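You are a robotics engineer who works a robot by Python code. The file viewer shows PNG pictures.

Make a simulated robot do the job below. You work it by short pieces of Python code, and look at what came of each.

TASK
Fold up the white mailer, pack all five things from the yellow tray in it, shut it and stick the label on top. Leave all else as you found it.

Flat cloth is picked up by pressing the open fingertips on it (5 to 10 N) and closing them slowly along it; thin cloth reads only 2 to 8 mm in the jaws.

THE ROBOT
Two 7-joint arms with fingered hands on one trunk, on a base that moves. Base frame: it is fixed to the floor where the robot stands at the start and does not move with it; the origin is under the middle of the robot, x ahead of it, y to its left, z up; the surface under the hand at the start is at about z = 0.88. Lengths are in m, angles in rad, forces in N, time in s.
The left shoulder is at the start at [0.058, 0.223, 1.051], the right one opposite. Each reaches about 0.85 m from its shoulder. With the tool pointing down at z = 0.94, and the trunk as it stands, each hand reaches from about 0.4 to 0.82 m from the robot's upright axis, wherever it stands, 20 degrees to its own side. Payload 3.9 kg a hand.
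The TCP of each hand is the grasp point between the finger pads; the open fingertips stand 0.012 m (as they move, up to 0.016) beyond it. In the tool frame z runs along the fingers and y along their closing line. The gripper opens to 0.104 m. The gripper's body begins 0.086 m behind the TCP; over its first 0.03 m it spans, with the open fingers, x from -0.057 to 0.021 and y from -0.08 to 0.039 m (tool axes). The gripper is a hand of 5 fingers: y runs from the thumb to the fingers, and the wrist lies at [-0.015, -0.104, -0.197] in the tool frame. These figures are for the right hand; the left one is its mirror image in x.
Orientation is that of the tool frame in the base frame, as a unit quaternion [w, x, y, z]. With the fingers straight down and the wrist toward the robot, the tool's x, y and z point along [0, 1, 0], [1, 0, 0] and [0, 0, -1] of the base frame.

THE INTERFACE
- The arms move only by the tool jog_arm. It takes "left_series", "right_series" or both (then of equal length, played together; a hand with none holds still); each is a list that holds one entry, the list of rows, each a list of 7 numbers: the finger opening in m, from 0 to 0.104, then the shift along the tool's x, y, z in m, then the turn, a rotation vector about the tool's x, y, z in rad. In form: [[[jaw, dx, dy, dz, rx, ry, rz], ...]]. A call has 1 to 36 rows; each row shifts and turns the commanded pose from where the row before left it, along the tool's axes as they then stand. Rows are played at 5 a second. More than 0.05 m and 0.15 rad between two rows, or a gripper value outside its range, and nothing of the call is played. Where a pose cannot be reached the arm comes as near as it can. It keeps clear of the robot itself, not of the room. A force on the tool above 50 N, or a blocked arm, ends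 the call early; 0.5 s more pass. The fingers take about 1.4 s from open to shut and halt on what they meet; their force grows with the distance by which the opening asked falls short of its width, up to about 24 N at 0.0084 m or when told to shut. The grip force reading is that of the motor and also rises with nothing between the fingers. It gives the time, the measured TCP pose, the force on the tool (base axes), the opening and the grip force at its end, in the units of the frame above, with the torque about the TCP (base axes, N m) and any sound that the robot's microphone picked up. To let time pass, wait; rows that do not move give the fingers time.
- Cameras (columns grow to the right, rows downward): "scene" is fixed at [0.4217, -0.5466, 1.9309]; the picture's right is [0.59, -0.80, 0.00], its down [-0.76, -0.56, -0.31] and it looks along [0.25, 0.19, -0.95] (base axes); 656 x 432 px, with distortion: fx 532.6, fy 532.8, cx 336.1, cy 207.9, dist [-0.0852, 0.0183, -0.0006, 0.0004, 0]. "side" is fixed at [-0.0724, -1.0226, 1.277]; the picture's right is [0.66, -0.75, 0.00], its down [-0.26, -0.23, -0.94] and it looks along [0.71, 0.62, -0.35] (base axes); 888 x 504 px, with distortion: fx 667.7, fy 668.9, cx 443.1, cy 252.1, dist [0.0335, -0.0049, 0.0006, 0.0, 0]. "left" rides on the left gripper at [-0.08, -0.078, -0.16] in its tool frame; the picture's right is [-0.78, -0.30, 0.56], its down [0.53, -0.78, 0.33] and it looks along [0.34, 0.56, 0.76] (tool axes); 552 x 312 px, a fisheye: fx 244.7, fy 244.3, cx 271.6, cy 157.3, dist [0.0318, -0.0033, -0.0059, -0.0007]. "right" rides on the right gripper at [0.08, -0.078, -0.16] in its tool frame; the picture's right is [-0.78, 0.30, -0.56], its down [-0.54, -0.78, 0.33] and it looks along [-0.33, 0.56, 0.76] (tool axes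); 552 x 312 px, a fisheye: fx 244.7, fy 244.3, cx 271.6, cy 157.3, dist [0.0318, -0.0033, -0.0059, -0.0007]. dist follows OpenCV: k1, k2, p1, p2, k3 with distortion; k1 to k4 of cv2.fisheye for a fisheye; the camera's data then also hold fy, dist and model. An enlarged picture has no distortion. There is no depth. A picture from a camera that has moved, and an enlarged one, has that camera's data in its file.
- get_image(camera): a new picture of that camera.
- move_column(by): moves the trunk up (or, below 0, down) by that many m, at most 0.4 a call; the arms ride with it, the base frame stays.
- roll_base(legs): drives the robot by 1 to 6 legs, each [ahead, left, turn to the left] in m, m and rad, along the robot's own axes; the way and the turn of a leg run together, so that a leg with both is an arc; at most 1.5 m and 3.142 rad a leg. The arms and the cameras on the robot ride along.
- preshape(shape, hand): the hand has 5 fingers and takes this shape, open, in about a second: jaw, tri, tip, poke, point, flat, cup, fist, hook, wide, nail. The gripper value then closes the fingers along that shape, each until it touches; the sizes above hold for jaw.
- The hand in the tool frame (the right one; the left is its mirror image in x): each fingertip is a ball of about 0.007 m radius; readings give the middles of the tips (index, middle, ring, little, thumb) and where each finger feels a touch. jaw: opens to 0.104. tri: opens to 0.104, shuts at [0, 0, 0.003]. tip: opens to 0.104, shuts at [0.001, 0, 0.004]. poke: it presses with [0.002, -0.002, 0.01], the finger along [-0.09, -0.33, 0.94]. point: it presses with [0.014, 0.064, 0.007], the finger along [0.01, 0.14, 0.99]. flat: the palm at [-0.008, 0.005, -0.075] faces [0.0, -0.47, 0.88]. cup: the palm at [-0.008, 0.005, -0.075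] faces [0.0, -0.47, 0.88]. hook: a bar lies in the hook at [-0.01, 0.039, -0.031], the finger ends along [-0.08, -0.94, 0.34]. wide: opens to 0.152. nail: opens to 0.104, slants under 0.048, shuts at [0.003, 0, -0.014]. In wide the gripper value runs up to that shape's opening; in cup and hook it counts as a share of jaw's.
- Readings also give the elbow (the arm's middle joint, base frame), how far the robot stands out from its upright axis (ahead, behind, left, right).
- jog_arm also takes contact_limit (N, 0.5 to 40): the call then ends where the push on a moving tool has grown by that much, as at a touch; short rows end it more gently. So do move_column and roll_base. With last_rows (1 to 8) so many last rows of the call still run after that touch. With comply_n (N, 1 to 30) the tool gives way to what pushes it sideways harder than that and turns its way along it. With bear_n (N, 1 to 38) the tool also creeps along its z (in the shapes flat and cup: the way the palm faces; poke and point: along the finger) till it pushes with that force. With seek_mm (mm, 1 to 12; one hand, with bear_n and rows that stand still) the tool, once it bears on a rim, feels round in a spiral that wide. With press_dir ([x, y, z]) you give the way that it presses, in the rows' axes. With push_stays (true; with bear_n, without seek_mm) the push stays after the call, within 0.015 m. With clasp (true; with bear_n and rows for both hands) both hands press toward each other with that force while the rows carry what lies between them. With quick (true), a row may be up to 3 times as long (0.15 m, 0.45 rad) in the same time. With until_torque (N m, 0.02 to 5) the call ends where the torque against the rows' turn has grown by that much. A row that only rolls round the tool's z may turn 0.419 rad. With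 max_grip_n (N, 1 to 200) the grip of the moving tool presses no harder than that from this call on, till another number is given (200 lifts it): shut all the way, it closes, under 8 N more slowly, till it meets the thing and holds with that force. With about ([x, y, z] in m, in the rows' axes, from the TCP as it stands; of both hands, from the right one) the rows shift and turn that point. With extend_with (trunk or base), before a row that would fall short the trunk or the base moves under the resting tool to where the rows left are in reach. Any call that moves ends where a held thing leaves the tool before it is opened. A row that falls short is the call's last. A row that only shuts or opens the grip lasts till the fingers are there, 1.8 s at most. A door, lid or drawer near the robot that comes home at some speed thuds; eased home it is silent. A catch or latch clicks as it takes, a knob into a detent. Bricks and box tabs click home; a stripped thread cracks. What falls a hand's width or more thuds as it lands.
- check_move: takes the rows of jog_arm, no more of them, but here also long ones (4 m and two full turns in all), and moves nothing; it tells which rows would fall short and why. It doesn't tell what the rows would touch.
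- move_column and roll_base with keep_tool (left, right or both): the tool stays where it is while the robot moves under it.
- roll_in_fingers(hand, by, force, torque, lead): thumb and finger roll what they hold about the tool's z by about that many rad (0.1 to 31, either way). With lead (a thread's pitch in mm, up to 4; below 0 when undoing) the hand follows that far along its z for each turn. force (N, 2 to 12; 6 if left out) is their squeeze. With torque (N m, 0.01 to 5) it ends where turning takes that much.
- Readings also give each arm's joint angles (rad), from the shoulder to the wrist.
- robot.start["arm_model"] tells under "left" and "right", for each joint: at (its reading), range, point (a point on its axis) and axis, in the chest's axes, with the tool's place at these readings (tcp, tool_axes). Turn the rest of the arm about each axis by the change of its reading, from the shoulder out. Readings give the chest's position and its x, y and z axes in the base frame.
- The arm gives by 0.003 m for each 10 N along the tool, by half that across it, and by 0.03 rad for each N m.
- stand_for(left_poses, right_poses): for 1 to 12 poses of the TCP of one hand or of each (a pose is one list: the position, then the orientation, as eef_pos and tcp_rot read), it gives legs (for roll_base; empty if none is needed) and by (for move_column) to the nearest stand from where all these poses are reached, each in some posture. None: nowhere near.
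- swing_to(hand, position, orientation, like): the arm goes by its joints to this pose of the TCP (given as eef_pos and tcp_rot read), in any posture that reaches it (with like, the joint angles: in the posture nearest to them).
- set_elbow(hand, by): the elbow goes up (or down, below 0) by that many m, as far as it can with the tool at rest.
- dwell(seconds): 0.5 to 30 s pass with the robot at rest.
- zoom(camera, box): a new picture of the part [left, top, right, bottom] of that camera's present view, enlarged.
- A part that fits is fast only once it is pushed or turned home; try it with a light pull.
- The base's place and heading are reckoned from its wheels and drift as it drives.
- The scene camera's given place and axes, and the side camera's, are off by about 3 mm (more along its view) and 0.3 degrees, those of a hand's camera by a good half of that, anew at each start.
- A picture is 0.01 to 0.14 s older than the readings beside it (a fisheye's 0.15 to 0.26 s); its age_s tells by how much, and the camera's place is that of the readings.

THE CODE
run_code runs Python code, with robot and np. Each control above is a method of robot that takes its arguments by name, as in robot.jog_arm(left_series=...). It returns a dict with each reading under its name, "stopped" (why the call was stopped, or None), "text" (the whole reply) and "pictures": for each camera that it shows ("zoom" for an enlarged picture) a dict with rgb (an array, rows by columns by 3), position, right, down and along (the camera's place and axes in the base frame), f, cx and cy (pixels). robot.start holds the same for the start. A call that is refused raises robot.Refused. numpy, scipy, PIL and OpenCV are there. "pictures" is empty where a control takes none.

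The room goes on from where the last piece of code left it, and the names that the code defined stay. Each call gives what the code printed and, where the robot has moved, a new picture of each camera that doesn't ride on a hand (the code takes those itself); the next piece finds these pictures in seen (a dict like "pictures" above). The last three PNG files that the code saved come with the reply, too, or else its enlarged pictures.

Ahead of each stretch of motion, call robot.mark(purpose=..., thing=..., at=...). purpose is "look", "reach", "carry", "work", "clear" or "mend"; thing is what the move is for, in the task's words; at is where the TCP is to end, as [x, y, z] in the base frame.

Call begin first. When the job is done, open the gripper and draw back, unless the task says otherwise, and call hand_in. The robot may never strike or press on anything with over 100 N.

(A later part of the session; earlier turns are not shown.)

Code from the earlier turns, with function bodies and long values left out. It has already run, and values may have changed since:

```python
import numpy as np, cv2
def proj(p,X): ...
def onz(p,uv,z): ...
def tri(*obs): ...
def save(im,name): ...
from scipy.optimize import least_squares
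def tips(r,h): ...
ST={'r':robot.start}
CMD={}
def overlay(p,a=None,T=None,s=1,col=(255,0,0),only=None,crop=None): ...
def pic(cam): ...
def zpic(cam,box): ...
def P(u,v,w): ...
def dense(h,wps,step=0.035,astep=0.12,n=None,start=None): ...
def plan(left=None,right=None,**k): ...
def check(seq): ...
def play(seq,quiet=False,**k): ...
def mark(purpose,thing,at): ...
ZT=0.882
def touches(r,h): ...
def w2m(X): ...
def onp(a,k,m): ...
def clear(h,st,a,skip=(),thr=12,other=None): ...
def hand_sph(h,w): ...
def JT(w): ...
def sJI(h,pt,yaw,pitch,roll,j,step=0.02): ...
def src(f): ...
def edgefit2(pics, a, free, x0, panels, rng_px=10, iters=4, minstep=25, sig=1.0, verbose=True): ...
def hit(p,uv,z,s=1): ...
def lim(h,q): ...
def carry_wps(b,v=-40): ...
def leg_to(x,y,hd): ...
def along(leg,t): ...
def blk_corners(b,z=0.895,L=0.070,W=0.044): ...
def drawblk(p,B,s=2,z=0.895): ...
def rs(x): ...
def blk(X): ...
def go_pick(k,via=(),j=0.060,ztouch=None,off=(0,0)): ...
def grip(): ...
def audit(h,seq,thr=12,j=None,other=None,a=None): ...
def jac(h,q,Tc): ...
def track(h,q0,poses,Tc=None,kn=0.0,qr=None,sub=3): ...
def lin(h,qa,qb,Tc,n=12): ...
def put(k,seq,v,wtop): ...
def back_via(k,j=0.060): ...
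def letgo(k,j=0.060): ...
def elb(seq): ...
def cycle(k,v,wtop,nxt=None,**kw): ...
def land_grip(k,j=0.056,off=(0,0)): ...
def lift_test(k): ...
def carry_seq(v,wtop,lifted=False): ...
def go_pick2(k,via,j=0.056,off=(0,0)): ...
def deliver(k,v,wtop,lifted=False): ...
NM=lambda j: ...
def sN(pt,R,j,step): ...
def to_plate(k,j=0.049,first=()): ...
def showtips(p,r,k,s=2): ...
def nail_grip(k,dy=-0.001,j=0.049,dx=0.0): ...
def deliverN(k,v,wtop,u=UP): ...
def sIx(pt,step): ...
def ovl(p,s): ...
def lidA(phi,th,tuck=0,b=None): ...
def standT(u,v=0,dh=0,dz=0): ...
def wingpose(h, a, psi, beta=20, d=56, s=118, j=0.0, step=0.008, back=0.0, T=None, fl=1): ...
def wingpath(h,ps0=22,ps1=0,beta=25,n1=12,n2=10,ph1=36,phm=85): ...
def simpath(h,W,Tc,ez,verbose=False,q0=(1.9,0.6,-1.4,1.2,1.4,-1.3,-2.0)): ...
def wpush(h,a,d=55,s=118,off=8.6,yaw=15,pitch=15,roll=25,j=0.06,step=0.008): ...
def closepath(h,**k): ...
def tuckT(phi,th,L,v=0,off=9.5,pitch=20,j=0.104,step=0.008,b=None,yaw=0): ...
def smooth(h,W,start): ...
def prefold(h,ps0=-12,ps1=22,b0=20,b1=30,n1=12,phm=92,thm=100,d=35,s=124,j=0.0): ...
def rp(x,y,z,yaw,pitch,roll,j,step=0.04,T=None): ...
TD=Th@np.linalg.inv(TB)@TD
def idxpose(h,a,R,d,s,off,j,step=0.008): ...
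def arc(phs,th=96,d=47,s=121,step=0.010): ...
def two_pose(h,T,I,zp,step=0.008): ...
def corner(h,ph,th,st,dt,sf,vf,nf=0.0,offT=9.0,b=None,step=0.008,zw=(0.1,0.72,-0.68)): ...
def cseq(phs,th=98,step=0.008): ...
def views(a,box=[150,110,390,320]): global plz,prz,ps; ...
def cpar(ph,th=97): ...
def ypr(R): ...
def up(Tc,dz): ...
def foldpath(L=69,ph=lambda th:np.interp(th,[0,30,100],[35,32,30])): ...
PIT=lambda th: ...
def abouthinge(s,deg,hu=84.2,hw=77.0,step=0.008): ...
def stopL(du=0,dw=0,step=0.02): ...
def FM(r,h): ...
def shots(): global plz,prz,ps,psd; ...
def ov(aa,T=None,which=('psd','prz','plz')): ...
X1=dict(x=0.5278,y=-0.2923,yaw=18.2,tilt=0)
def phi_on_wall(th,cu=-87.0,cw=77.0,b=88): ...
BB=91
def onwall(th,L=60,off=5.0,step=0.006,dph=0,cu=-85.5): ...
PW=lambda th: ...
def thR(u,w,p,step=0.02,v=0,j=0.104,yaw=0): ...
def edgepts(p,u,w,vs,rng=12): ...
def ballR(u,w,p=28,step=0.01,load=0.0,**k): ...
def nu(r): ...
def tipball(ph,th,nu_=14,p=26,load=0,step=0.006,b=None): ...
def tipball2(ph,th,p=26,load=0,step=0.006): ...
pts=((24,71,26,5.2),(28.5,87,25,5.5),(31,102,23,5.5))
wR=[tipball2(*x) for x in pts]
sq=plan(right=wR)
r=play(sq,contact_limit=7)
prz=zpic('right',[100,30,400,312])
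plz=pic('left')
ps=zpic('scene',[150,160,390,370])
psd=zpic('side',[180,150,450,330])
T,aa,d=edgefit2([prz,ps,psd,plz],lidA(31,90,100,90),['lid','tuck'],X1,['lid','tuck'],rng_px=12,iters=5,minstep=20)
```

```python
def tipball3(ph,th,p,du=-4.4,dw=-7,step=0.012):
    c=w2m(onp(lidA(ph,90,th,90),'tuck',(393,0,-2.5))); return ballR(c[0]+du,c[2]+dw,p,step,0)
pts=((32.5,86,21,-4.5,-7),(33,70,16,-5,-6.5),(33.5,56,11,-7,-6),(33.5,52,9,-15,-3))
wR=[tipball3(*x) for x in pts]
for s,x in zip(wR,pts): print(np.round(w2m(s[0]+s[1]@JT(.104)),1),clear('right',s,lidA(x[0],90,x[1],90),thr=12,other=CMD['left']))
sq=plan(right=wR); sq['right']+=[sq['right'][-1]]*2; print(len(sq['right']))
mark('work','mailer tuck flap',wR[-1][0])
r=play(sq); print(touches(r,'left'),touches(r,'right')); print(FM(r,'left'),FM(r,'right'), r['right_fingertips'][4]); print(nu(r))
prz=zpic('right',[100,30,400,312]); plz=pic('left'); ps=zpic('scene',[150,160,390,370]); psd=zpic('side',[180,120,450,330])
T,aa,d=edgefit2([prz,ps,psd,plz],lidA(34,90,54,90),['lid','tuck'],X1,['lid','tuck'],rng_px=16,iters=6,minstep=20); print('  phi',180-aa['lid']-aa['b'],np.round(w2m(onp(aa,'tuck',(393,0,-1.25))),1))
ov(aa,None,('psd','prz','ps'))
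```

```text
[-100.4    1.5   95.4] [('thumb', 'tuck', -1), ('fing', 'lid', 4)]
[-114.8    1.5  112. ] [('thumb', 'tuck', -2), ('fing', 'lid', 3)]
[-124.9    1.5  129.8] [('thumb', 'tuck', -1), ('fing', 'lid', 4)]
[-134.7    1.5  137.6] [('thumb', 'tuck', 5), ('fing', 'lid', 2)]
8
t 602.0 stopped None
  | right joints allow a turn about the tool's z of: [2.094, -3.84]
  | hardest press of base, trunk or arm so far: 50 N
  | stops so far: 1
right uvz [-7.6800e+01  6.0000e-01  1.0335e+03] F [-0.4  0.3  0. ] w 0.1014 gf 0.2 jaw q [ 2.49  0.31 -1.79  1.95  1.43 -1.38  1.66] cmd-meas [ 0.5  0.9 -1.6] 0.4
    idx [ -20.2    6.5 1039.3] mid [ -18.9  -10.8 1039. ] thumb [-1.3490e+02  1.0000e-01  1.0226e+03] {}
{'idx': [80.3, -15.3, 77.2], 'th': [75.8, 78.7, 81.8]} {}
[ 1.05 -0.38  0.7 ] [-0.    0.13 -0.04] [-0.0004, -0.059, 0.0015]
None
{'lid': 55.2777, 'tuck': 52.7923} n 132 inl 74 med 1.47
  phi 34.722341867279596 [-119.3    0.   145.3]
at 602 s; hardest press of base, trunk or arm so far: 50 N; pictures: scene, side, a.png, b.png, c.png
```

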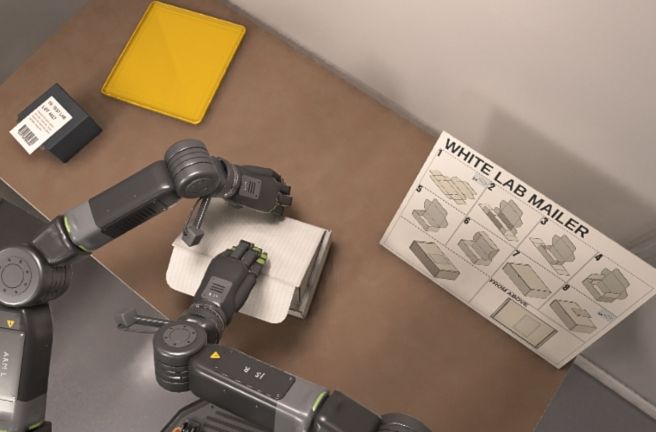

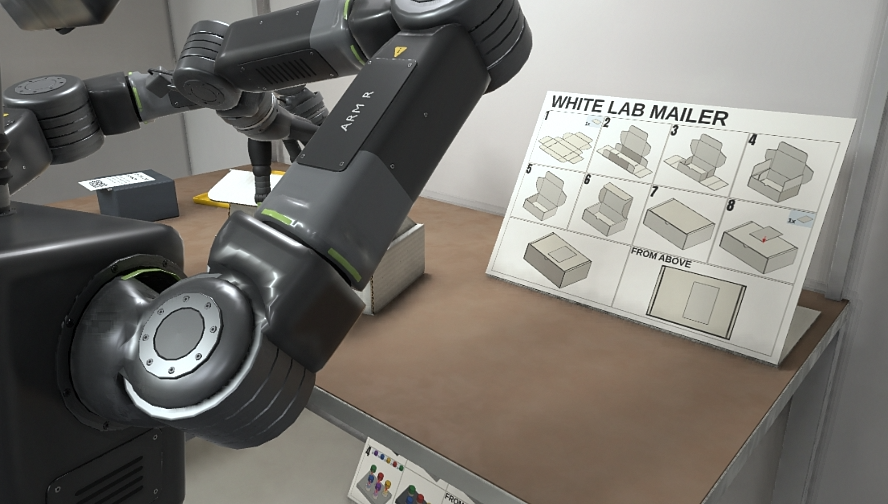

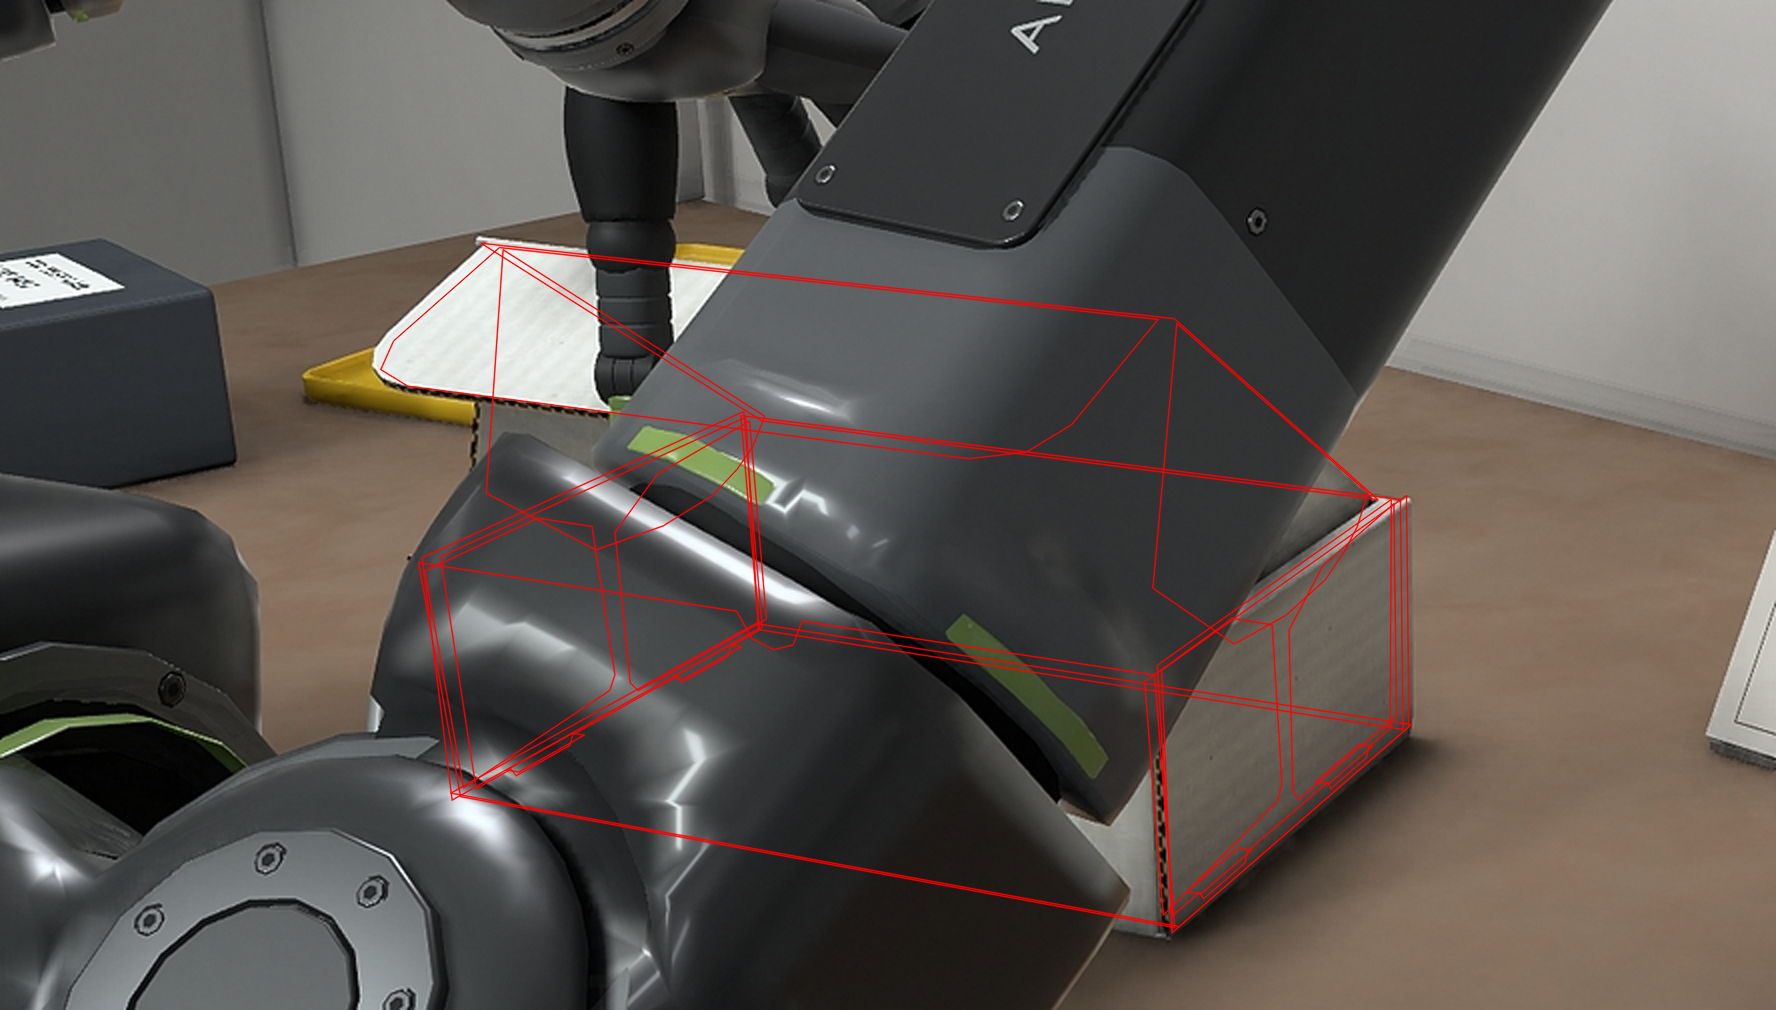

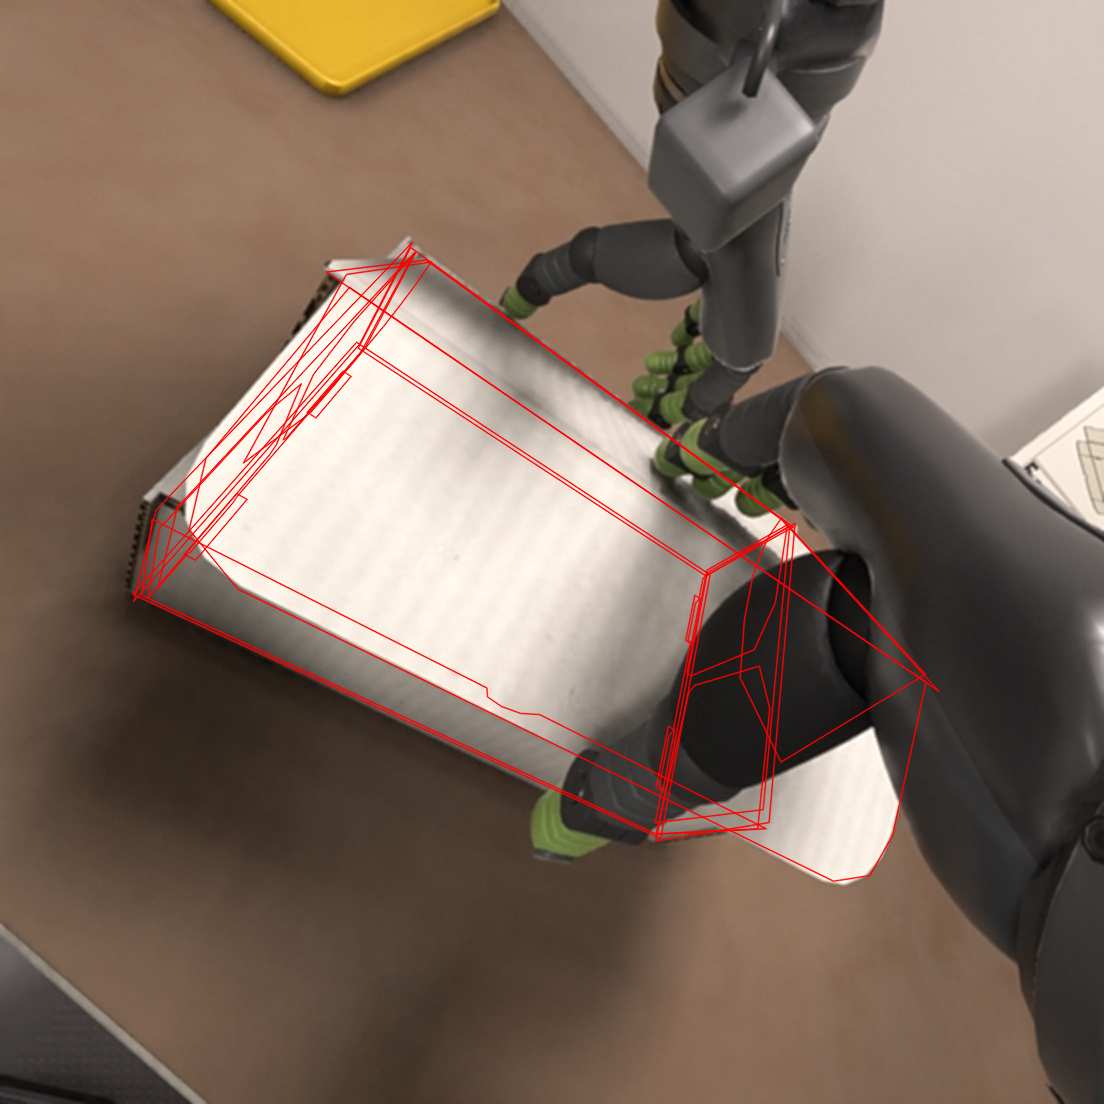

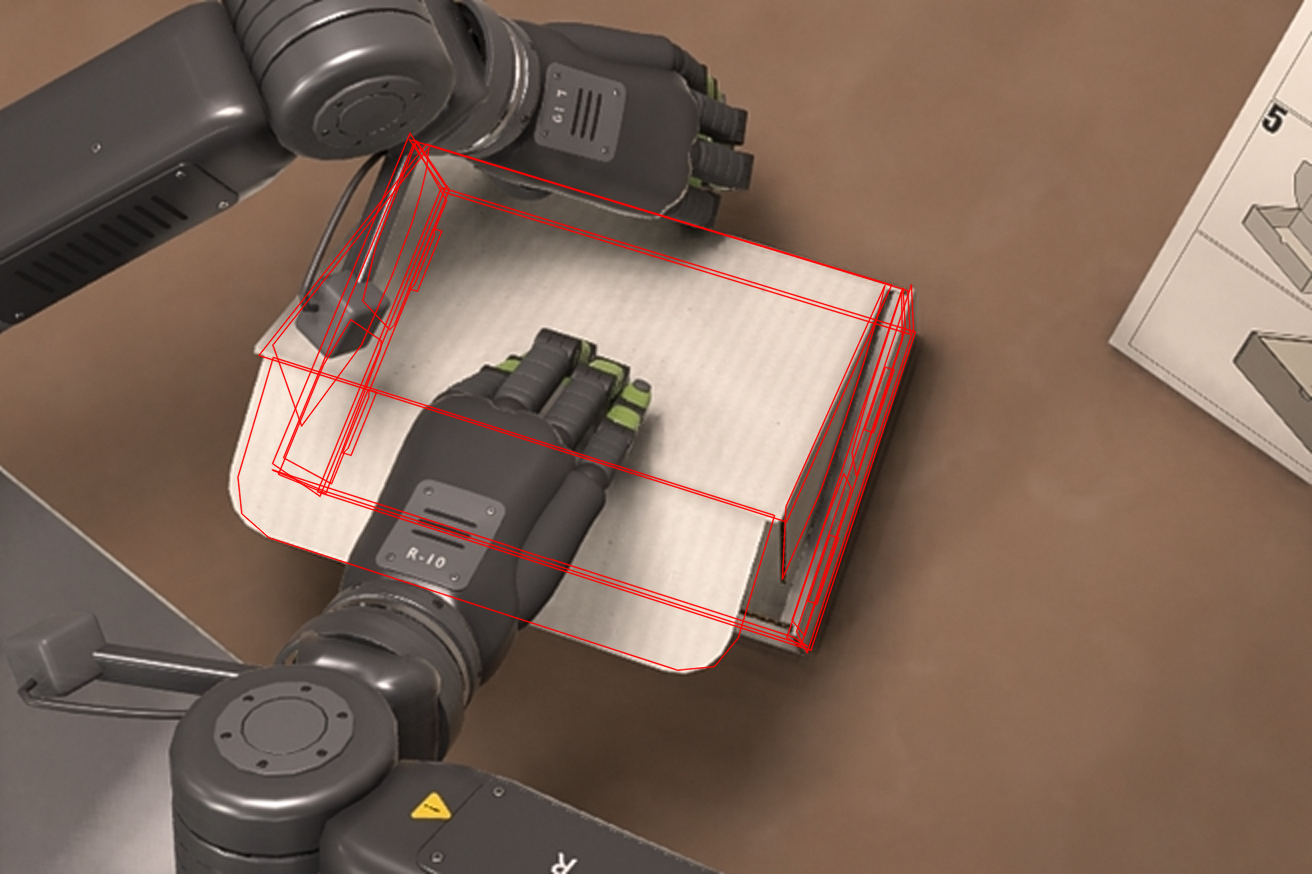

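```python
def faceball(ph,th,L,p,off=7.3,load=0,step=0.007,b=90):
    c=w2m(onp(lidA(ph,90,th,b),'tuck',(320+L,0,-2.5-off))); return ballR(c[0]+0.5*load*np.sin(np.radians(th-ph)),c[2]+0.5,p,step,0)
w1=[ballR(-132,157,6,0.018),faceball(34.7,52,58,3,off=13,step=0.018)]
pts=((34.5,60,57,3,0.7),(34.3,74,57,5,1.8),(34,89,57,9,2.8),(32,104,57,13,3.5),(27,107,57,17,3.5),(22,105.5,57,21,3.5))
w2=[faceball(ph,th,L,p,load=ld) for ph,th,L,p,ld in pts]
for s,x in zip(w2,pts): print(np.round(w2m(s[0]+s[1]@JT(.104)),1),np.round(w2m(onp(lidA(x[0],90,x[1],90),'tuck',(393,0,-2.5))),1),clear('right',s,dict(lidA(x[0],90,x[1],90),f=90),thr=12,other=CMD['left']))
s1=plan(right=w1); print(audit('right',s1,thr=10,a=lidA(34.7,90,52,90)))
s2={'right':dense('right',w2,start=s1['right'][-1])}; s2['right']+=[s2['right'][-1]]*2
c=check({'right':s1['right']+s2['right']})
```

```text
[-103.4    1.5  148.6] [-116.7    0.   137.1] [('palm', 'HAND-cam', 13), ('thumb', 'tuck', -3)]
[-97.5   1.5 135.1] [-107.5    0.   121.3] [('palm', 'HAND-cam', 14), ('thumb', 'tuck', -4), ('fing', 'HAND-palm', 19)]
[-87.7   1.5 122.5] [-93.8   0.  107.2] [('palm', 'HAND-cam', 15), ('thumb', 'tuck', -4), ('fing', 'HAND-palm', 12)]
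[-76.2   1.5 108.1] [-77.7   0.   92.7] [('palm', 'HAND-cam', 18), ('thumb', 'tuck', -4), ('fing', 'HAND-palm', 6), ('fing', 'HAND-fing', 14)]
[-75.6   1.5  92.9] [-74.7   0.   77.9] [('thumb', 'f', 11), ('thumb', 'tuck', -4), ('blob', 'lid', 8), ('blob', 'tuck', 10), ('fing', 'HAND-palm', 11), ('fing', 'HAND-fing', 17)]
[-78.    1.5  79.2] [-76.1   0.   64.5] [('thumb', 'f', 1), ('thumb', 'tuck', -4), ('blob', 'lid', 9), ('blob', 'tuck', 10), ('fing', 'HAND-palm', 20)]
{('thumb', 'tuck'): (3, 2)}
16 rows; every row is in reach
right fingertips at the last pose, as now bent (base frame): [[0.554, -0.276, 1.003], [0.561, -0.292, 1.003], [0.566, -0.307, 1.006], [0.562, -0.326, 1.023], [0.452, -0.316, 0.962]]
at 602 s; hardest press of base, trunk or arm so far: 50 N; pictures: scene, side
```

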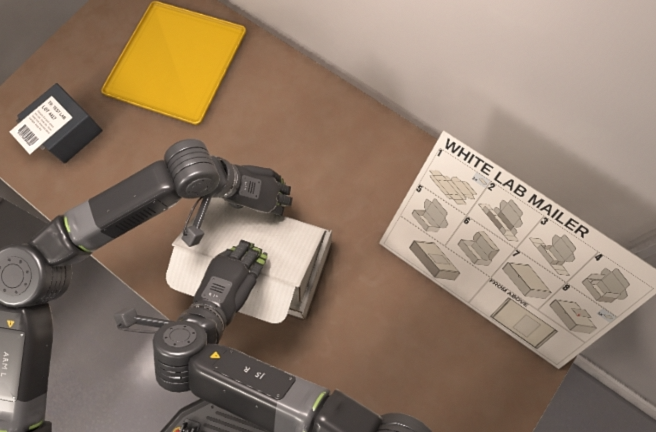

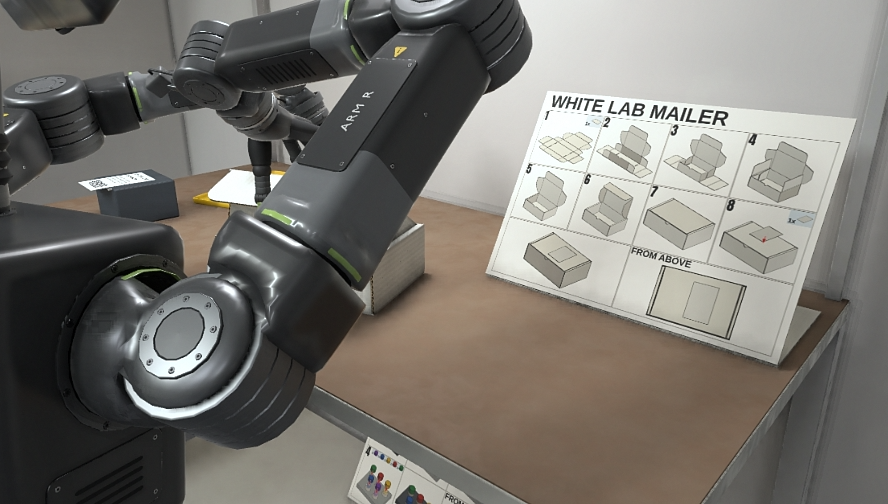

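```python
def faceball(ph,th,L,p,off=7.3,load=0,step=0.007,b=90,yaw=0):
    c=w2m(onp(lidA(ph,90,th,b),'tuck',(320+L,0,-2.5-off))); return ballR(c[0]+0.3*load*np.sin(np.radians(th-ph)),c[2]+0.5,p,step,0,yaw=yaw)
w1=[ballR(-133,158,6,0.018,yaw=-4),faceball(34.7,52,58,3,off=14,step=0.018,yaw=-9)]
pts=((34.5,60,57,3,0.7),(34.3,74,57,6,1.8),(34,89,57,10,2.8),(32,103,57,15,3.5),(27,106,57,19,3.5),(22,104.5,57,22,3.5))
w2=[faceball(ph,th,L,p,load=ld,yaw=-9) for ph,th,L,p,ld in pts]
mc=99
for s,x in zip(w2,pts):
    cl=clear('right',s,dict(lidA(x[0],90,x[1],90),f=90),thr=12,other=CMD['left']); print(np.round(w2m(s[0]+s[1]@JT(.104)),1),cl); mc=min([mc]+[d for a_,k,d in cl if 'HAND' in k])
s1=plan(right=w1); print(audit('right',s1,thr=10,a=lidA(34.7,90,52,90)))
s2={'right':dense('right',w2,start=s1['right'][-1])}; s2['right']+=[s2['right'][-1]]*2
c=check({'right':s1['right']+s2['right']})
if mc>=10 and 'every row' in c['text']:
    mark('work','mailer tuck flap',w2[-1][0])
    r=play(s1,quiet=True)
    r=play(s2,contact_limit=7); print(touches(r,'left'),touches(r,'right')); print(FM(r,'left'),FM(r,'right'), r['right_fingertips'][4]); print(nu(r))
    prz=zpic('right',[100,30,400,312]); plz=pic('left'); ps=zpic('scene',[150,160,390,370]); psd=zpic('side',[180,120,450,330])
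    T,aa,d=edgefit2([prz,ps,psd,plz],dict(lidA(22,90,104,90),f=90),['lid'],X1,['lid'],rng_px=16,iters=6,minstep=20); print('  phi',180-aa['lid']-aa['b'],np.round(w2m(onp(aa,'tuck',(393,0,-1.25))),1))
    save(prz['rgb'],'a.png'); save(overlay(prz,aa,s=2),'b.png'); save(overlay(ps,aa,s=2),'c.png')
```

```text
[-103.5    1.5  148.6] [('thumb', 'tuck', -3)]
[-97.7   1.5 135.1] [('thumb', 'tuck', -3)]
[-88.2   1.5 122.5] [('thumb', 'tuck', -4), ('fing', 'HAND-palm', 18)]
[-77.8   1.5 108.6] [('thumb', 'tuck', -4), ('fing', 'HAND-palm', 11)]
[-77.3   1.5  93.3] [('thumb', 'f', 11), ('thumb', 'tuck', -4), ('blob', 'lid', 11), ('fing', 'HAND-palm', 16)]
[-79.7   1.5  79.5] [('thumb', 'f', 1), ('thumb', 'tuck', -4), ('blob', 'lid', 11), ('blob', 'tuck', 12)]
{('thumb', 'tuck'): (4, 2)}
16 rows; every row is in reach
right fingertips at the last pose, as now bent (base frame): [[0.557, -0.293, 1.006], [0.561, -0.31, 1.005], [0.564, -0.326, 1.008], [0.556, -0.343, 1.025], [0.451, -0.317, 0.962]]
t 606.7 stopped None
  | right joints allow a turn about the tool's z of: [1.571, -1.222]
  | hardest press of base, trunk or arm so far: 50 N
  | stops so far: 1
right uvz [-27.2  -7.6 987. ] F [-3.  -0.2  1.4] w 0.0971 gf 0.0 jaw q [ 2.43  0.19 -1.97  1.98  1.12 -1.42  1.98] cmd-meas [ 0.9  0.6 -0.4] 0.4
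    idx [  27.1  -10.  1004.9] mid [  25.8  -27.3 1004.8] thumb [-7.940e+01 -3.000e-01  9.641e+02] {'right_touch': [None, None, None, None, [0.0005, -0.0538, 0.0042]]}
{'idx': [81.1, -15.0, 76.7]} {'th': [-75.0, 0.2, 81.2]}
[2.19 0.28 0.27] [-3.11  0.24  1.23] [-0.0007, -0.0574, 0.0019]
(np.float64(-11.0), np.float64(4.5), array([-79.4,  -0.3,  82.1]))
{'lid': 69.7145} n 120 inl 49 med 1.56
  phi 20.285520558296923 [-76.3   0.   59.9]
at 607 s; hardest press of base, trunk or arm so far: 50 N; pictures: scene, side, a.png, b.png, c.png
```

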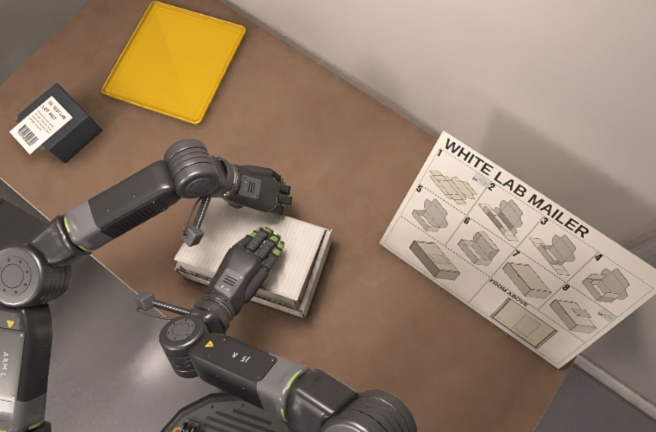

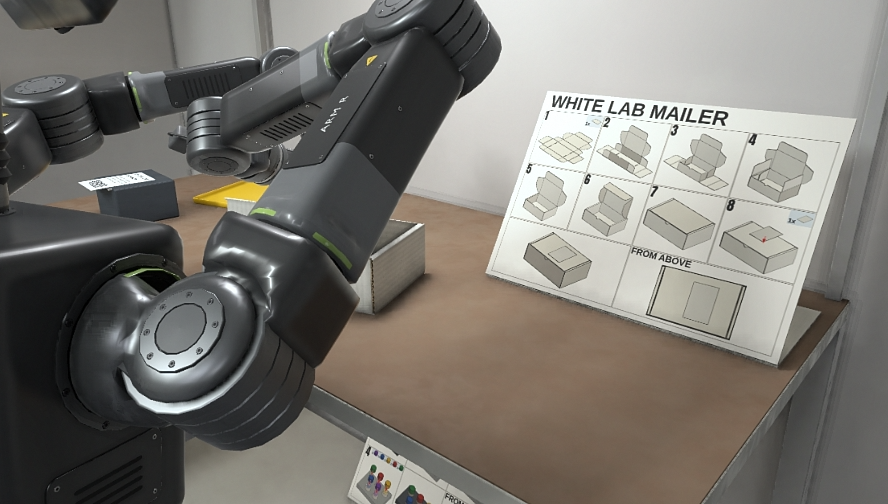

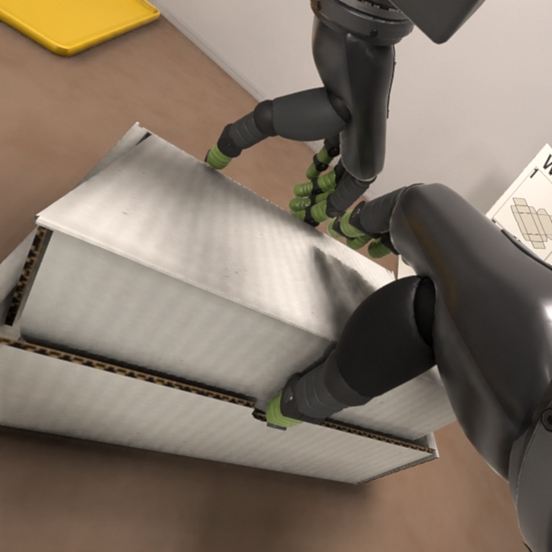

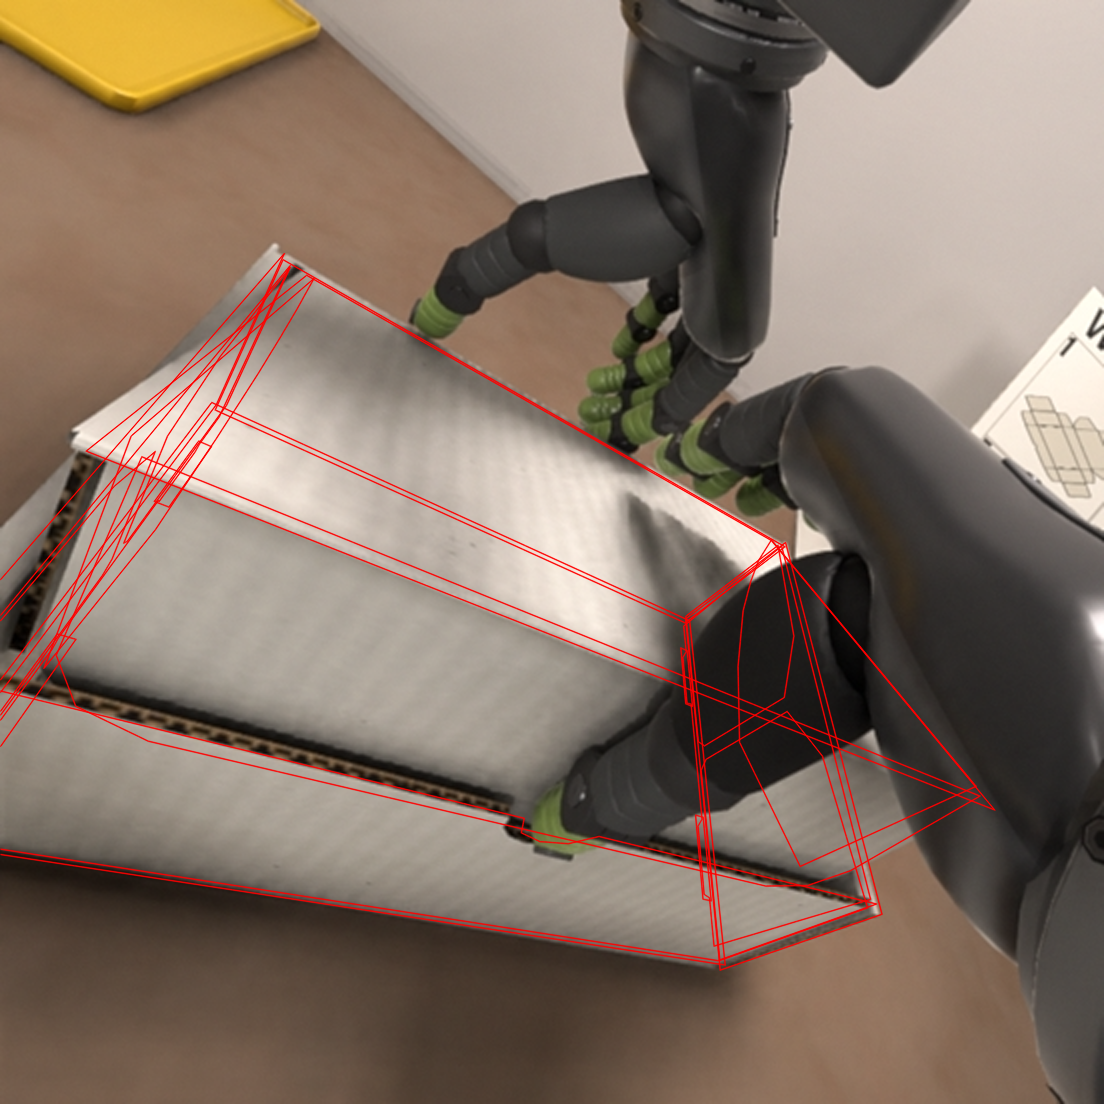

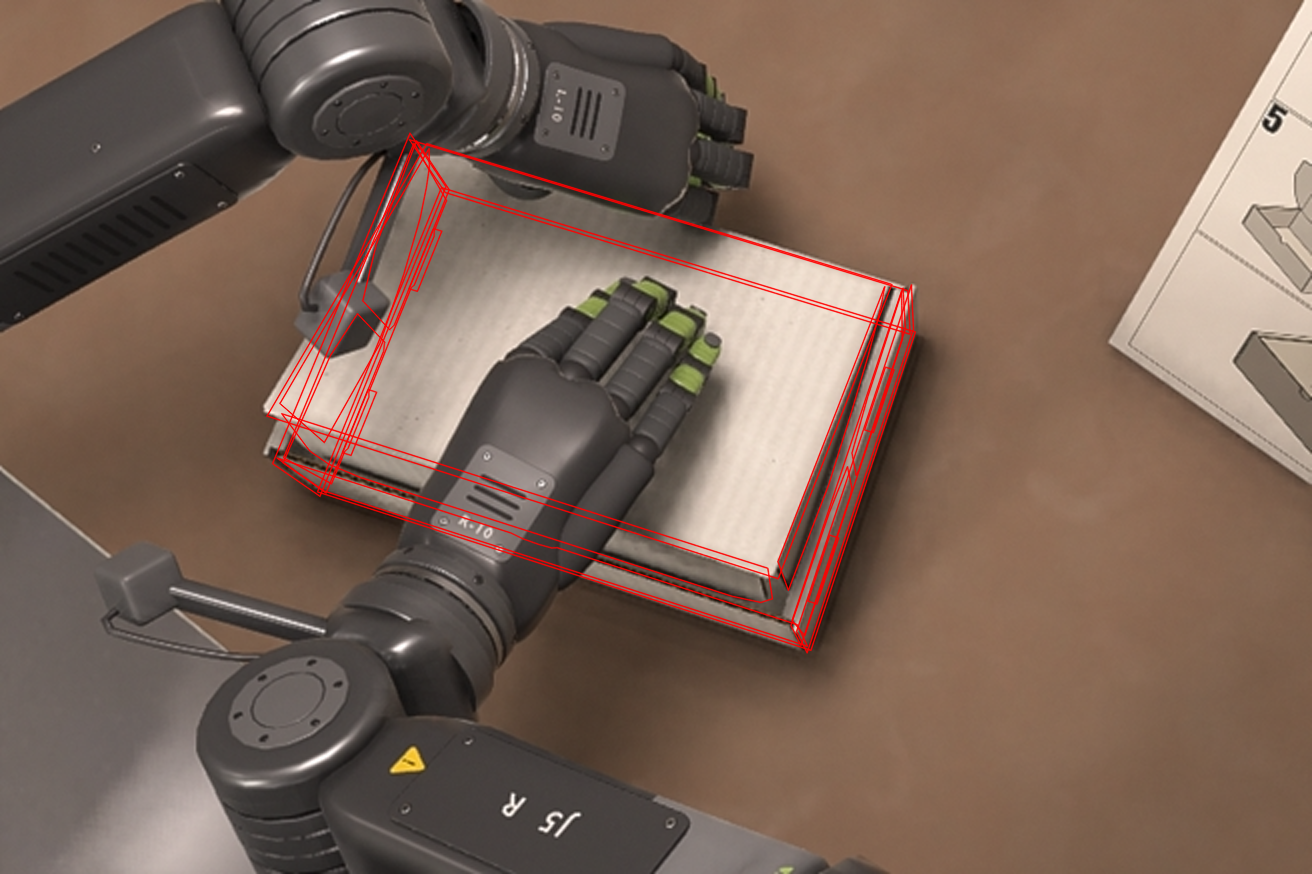

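```python
pl1=zpic('scene',[0,70,130,180]); pl2=zpic('side',[60,150,200,235]); pl3=zpic('side',[500,225,760,345])
save(pl1['rgb'],'a.png'); save(pl2['rgb'],'b.png'); save(pl3['rgb'],'c.png')
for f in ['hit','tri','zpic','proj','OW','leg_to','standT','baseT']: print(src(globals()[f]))
print(np.round(TD,4))
```

```text
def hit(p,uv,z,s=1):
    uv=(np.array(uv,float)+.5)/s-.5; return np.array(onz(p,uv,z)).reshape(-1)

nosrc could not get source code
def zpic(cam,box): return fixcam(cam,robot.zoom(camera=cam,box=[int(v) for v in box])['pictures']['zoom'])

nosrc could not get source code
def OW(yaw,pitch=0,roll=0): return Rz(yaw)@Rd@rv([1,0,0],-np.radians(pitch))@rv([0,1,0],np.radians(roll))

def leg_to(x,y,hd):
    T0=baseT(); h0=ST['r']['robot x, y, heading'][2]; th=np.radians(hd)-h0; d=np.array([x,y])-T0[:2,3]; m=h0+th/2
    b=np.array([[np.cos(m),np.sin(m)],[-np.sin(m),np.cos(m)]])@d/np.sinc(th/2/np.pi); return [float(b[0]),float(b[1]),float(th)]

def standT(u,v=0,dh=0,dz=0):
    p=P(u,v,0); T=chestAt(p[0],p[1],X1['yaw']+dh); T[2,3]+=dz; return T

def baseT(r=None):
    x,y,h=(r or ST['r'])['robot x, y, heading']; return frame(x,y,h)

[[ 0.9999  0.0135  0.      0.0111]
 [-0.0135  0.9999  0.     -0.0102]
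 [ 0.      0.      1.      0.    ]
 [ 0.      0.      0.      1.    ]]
at 610 s; hardest press of base, trunk or arm so far: 50 N; pictures: a.png, b.png, c.png
```

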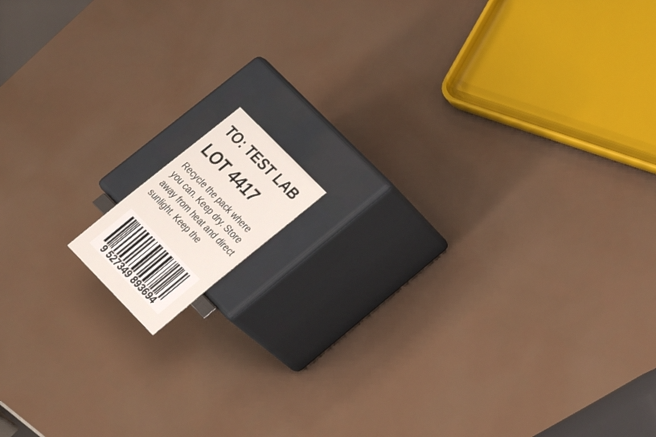

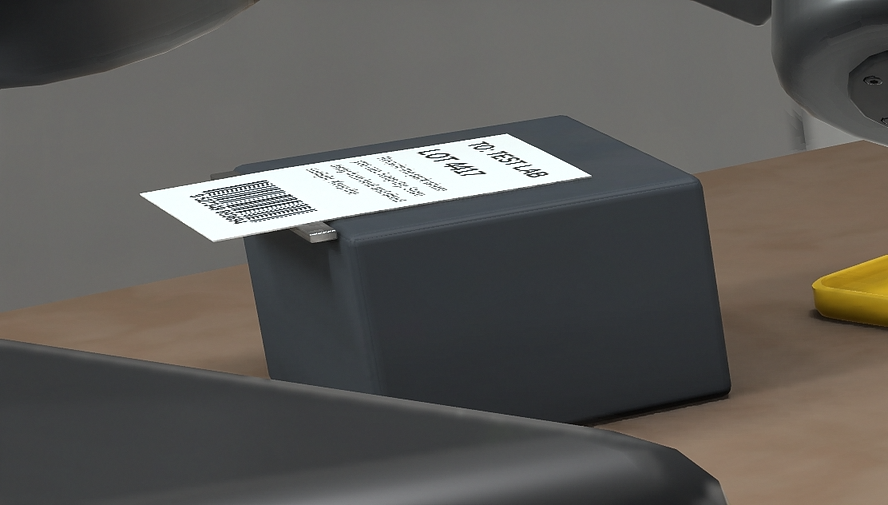

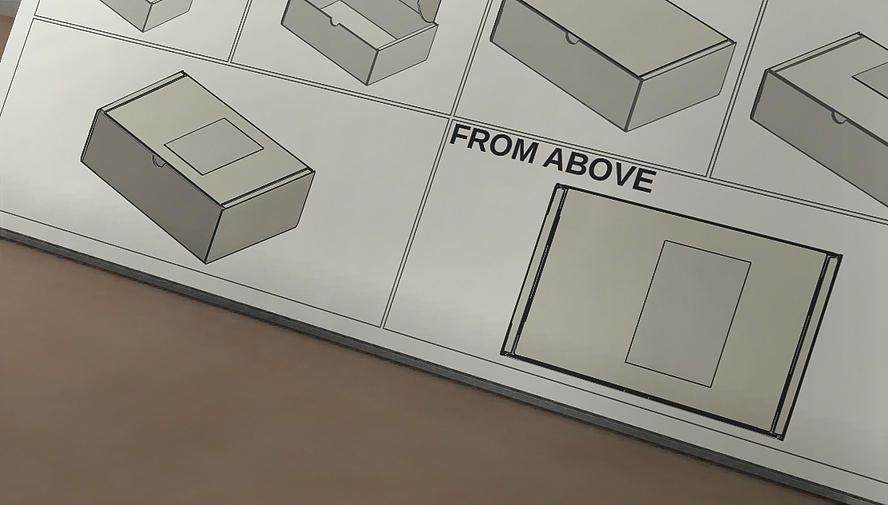

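```python
import inspect
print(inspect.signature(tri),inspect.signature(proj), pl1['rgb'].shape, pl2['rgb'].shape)
def ray(p,uv):
    a=hit(p,uv,0.5); b=hit(p,uv,1.0); d=(a-b)/np.linalg.norm(a-b); return b,d
def tri2(obs):
    A_=np.zeros((3,3)); b_=np.zeros(3)
    for p,uv in obs:
        o,d=ray(p,uv); M=np.eye(3)-np.outer(d,d); A_+=M; b_+=M@o
    X=np.linalg.solve(A_,b_); return X,[round(1000*np.linalg.norm(np.cross(X-ray(p,uv)[0],ray(p,uv)[1])),1) for p,uv in obs]
sc={'A':(67,245),'B':(152,335),'C':(327,194),'D':(240,107),'barR':(206,317),'topFR':(226,319),'topBR':(391,184),'topBL':(260,56),'topFL':(98,183)}
sd={'A':(139,194),'B':(213,241),'C':(592,177),'D':(508,133),'barR':(309,237),'topFR':(350,238),'topBR':(700,179),'topBL':(560,115),'topFL':(236,165)}
LB={}
for k in sc:
    X,e=tri2([(pl1,sc[k]),(pl2,sd[k])]); LB[k]=X; print(k,np.round(X,4),e)
print('len',np.linalg.norm(LB['A']-LB['D']),np.linalg.norm(LB['B']-LB['C']),'wid',np.linalg.norm(LB['A']-LB['B']),np.linalg.norm(LB['C']-LB['D']))
dL=(LB['C']+LB['D']-LB['A']-LB['B'])/2; print('yaw',np.degrees(np.arctan2(dL[1],dL[0])))
H=cv2.getPerspectiveTransform(np.float32([(556,184),(842,255),(782,440),(500,354)]),np.float32([(84,128),(84,-128),(-84,-128),(-84,128)]))
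print(np.round(cv2.perspectiveTransform(np.float32([[(665,240),(751,262),(711,387),(626,362)]]),H)))
print(ST['r']['robot x, y, heading'],ST['r']['stands out'])
```

```text
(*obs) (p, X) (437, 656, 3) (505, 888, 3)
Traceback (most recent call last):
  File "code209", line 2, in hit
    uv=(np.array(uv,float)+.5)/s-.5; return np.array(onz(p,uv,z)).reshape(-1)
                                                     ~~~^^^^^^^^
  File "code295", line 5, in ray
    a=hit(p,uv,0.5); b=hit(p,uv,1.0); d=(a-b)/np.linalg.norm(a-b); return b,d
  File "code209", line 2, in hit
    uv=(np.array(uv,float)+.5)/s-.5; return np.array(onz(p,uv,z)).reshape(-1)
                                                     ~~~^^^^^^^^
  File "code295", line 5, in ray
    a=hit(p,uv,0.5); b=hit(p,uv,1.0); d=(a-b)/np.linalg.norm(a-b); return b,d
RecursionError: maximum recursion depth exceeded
at 610 s; hardest press of base, trunk or arm so far: 50 N; pictures: none, as the robot has not moved
```

```python
import dis, types
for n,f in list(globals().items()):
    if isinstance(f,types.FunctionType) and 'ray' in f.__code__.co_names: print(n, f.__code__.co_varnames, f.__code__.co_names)
dis.dis(onz)
print(pl1.keys(), {k:v for k,v in pl1.items() if k!='rgb'})
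print({k:v for k,v in plz.items() if k!='rgb'})
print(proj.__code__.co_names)
```

```text
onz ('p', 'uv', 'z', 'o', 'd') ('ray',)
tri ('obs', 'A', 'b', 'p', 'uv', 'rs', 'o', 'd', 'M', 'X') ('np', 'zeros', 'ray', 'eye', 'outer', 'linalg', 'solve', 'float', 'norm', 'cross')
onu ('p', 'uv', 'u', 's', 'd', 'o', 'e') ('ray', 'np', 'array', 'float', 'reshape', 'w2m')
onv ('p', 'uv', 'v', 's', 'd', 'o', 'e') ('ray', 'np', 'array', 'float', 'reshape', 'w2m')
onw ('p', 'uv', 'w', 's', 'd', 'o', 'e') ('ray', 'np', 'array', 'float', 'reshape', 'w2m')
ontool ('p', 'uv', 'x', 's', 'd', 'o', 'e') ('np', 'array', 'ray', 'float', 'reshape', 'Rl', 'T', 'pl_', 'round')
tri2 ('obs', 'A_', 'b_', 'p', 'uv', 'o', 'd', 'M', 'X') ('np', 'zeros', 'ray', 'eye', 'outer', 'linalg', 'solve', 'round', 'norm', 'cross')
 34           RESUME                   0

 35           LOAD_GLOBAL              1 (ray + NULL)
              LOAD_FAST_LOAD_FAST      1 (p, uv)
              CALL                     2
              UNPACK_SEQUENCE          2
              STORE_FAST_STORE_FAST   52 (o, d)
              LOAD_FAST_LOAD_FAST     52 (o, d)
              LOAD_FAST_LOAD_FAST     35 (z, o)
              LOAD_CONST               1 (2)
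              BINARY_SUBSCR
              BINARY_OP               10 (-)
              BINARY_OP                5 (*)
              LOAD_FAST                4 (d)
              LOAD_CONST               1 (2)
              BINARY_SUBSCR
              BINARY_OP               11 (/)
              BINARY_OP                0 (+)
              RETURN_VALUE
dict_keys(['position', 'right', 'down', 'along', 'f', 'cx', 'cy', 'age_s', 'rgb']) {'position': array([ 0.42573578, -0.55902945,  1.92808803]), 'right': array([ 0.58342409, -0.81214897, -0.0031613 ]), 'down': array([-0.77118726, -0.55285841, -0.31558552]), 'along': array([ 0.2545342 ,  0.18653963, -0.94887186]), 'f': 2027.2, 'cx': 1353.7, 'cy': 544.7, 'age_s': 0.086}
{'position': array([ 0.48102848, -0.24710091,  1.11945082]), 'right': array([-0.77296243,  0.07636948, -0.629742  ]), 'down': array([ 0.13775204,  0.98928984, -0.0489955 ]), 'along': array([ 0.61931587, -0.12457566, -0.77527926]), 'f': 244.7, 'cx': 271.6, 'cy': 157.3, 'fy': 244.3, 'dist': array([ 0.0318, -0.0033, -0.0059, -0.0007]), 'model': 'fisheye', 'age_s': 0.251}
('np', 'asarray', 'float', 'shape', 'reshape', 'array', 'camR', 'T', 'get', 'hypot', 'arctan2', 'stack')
at 610 s; hardest press of base, trunk or arm so far: 50 N; pictures: none, as the robot has not moved
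```

```python
def ray(p,uv):
    o=np.array(p['position'],float); Rm=np.array([p['right'],p['down'],p['along']],float); uv=np.array(uv,float).reshape(2)
    def dirv(x):
        th=np.hypot(*x); return Rm.T@np.r_[x*np.sinc(th/np.pi),np.cos(th)]
    x0=(uv-[p['cx'],p['cy']])/p['f']; n=np.hypot(*x0)
    if p.get('model')!='fisheye': x0=x0*np.arctan(n)/max(n,1e-9)
    so=least_squares(lambda x:np.array(proj(p,(o+dirv(x))[None])).reshape(2)-uv,x0); d=dirv(so.x)
    return o,d/np.linalg.norm(d)
print(hit(plz,proj(plz,P(10,20,77)[None])[0],ZT+0.077)-P(10,20,77))
LB={}
for k in sc:
    X,e=tri2([(pl1,sc[k]),(pl2,sd[k])]); LB[k]=X; print(k,np.round(X,4),e)
print('len',np.linalg.norm(LB['A']-LB['D']),np.linalg.norm(LB['B']-LB['C']),'wid',np.linalg.norm(LB['A']-LB['B']),np.linalg.norm(LB['C']-LB['D']))
dL=(LB['C']+LB['D']-LB['A']-LB['B'])/2; print('yaw',np.degrees(np.arctan2(dL[1],dL[0])))
H=cv2.getPerspectiveTransform(np.float32([(556,184),(842,255),(782,440),(500,354)]),np.float32([(84,128),(84,-128),(-84,-128),(-84,128)]))
print(np.round(cv2.perspectiveTransform(np.float32([[(665,240),(751,262),(711,387),(626,362)]]),H)))
print(ST['r']['robot x, y, heading'],ST['r']['stands out'])
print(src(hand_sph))
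```

```text
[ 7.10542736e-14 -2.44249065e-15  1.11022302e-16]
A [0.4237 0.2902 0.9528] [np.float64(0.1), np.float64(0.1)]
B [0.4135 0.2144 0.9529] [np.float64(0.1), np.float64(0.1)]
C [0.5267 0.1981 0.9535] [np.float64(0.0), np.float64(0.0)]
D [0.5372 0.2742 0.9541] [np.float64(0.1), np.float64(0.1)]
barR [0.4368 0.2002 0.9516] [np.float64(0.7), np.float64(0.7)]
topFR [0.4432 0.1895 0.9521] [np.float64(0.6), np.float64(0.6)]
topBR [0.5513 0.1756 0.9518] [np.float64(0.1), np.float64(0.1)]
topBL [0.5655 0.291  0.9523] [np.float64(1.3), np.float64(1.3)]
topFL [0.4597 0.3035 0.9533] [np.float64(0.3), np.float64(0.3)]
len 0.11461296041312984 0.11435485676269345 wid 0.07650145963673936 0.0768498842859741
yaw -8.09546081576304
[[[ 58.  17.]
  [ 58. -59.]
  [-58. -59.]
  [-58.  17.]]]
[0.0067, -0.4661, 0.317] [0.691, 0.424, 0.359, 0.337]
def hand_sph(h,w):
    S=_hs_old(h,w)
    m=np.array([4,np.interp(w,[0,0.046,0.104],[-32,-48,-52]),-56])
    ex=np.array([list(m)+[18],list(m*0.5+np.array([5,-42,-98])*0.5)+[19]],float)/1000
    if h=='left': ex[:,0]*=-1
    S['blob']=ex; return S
at 610 s; hardest press of base, trunk or arm so far: 50 N; pictures: none, as the robot has not moved
```

```python
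def lidpress(ph,s_=132,off=7.3,p=25,v=9,step=0.008,b=90.5):
    return sJI('right',onp(lidA(ph,90,90,b),'lid',(160+s_,v,-2.5-off)),0,p,0,0.104,step)
w1=[ballR(-94,84,22,0.012,yaw=-8),lidpress(21.5,off=15,step=0.02)]
w2=[lidpress(21,off=7),lidpress(14,off=6),lidpress(7,off=5.5),lidpress(0,off=4.5,step=0.006)]
s1=plan(right=w1); print(audit('right',s1,thr=12,a=dict(lidA(21.5,90,98,90),f=90),other=CMD['left']))
s2={'right':dense('right',w2,start=s1['right'][-1])}; s2['right']+=[s2['right'][-1]]*2
print(np.round(w2m(w2[-1][0]+w2[-1][1]@JT(.104))),clear('right',w2[-1],dict(lidA(0,90,90,90),f=90),thr=12))
c=check({'right':s1['right']+s2['right']})
o=track('right',np.array(ST['r']['right_joint angles']),s1['right']+s2['right']); print(np.round(o[-1][0],2),np.round(o[-1][1],2))
if 'every row' in c['text']:
    mark('work','mailer lid',w2[-1][0])
    r=play(s1,quiet=True)
    r=play(s2,contact_limit=12); print(touches(r,'left'),touches(r,'right')); print(FM(r,'left'),FM(r,'right'))
    prz=zpic('right',[60,30,400,312]); plz=pic('left'); ps=zpic('scene',[150,160,390,370]); psd=zpic('side',[310,190,450,330])
    save(prz['rgb'],'a.png'); save(psd['rgb'],'b.png'); save(ps['rgb'],'c.png')
```

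```text
{('thumb', 'f'): (5, 0), ('thumb', 'tuck'): (1, 0), ('fing', 'lid'): (7, 3)}
[-159.    3.   32.] [('fing', 'lid', -4)]
15 rows; every row is in reach
right fingertips at the last pose, as now bent (base frame): [[0.475, -0.301, 0.964], [0.481, -0.317, 0.963], [0.486, -0.332, 0.967], [0.481, -0.35, 0.983], [0.377, -0.339, 0.917]]
[ 2.42  0.15 -1.99  2.29  0.95 -1.51  2.25] [ 0.39 -0.61  1.25]
t 616.1 stopped None
  | right joints allow a turn about the tool's z of: [1.047, -1.571]
  | hardest press of base, trunk or arm so far: 50 N
  | stops so far: 1
right uvz [-1.059e+02  9.000e-01  9.428e+02] F [-1.  -0.4  1.7] w 0.1031 gf 0.0 jaw q [ 2.42  0.14 -1.98  2.29  0.96 -1.52  2.25] cmd-meas [-0.   2.1 -0.5] 0.3
    idx [-53.    6.6 964.1] mid [-51.7 -10.7 964.1] thumb [-158.9    1.1  915.4] {'right_touch': [None, [-0.0108, 0.0569, 0.0097], None, None, None]}
{'idx': [78.9, -15.3, 76.7]} {'mid': [-50.3, -10.0, 76.4]}
[ 0.13 -0.01  0.04] [0.74 0.26 2.33]
at 616 s; hardest press of base, trunk or arm so far: 50 N; pictures: scene, side, a.png, b.png, c.png
```

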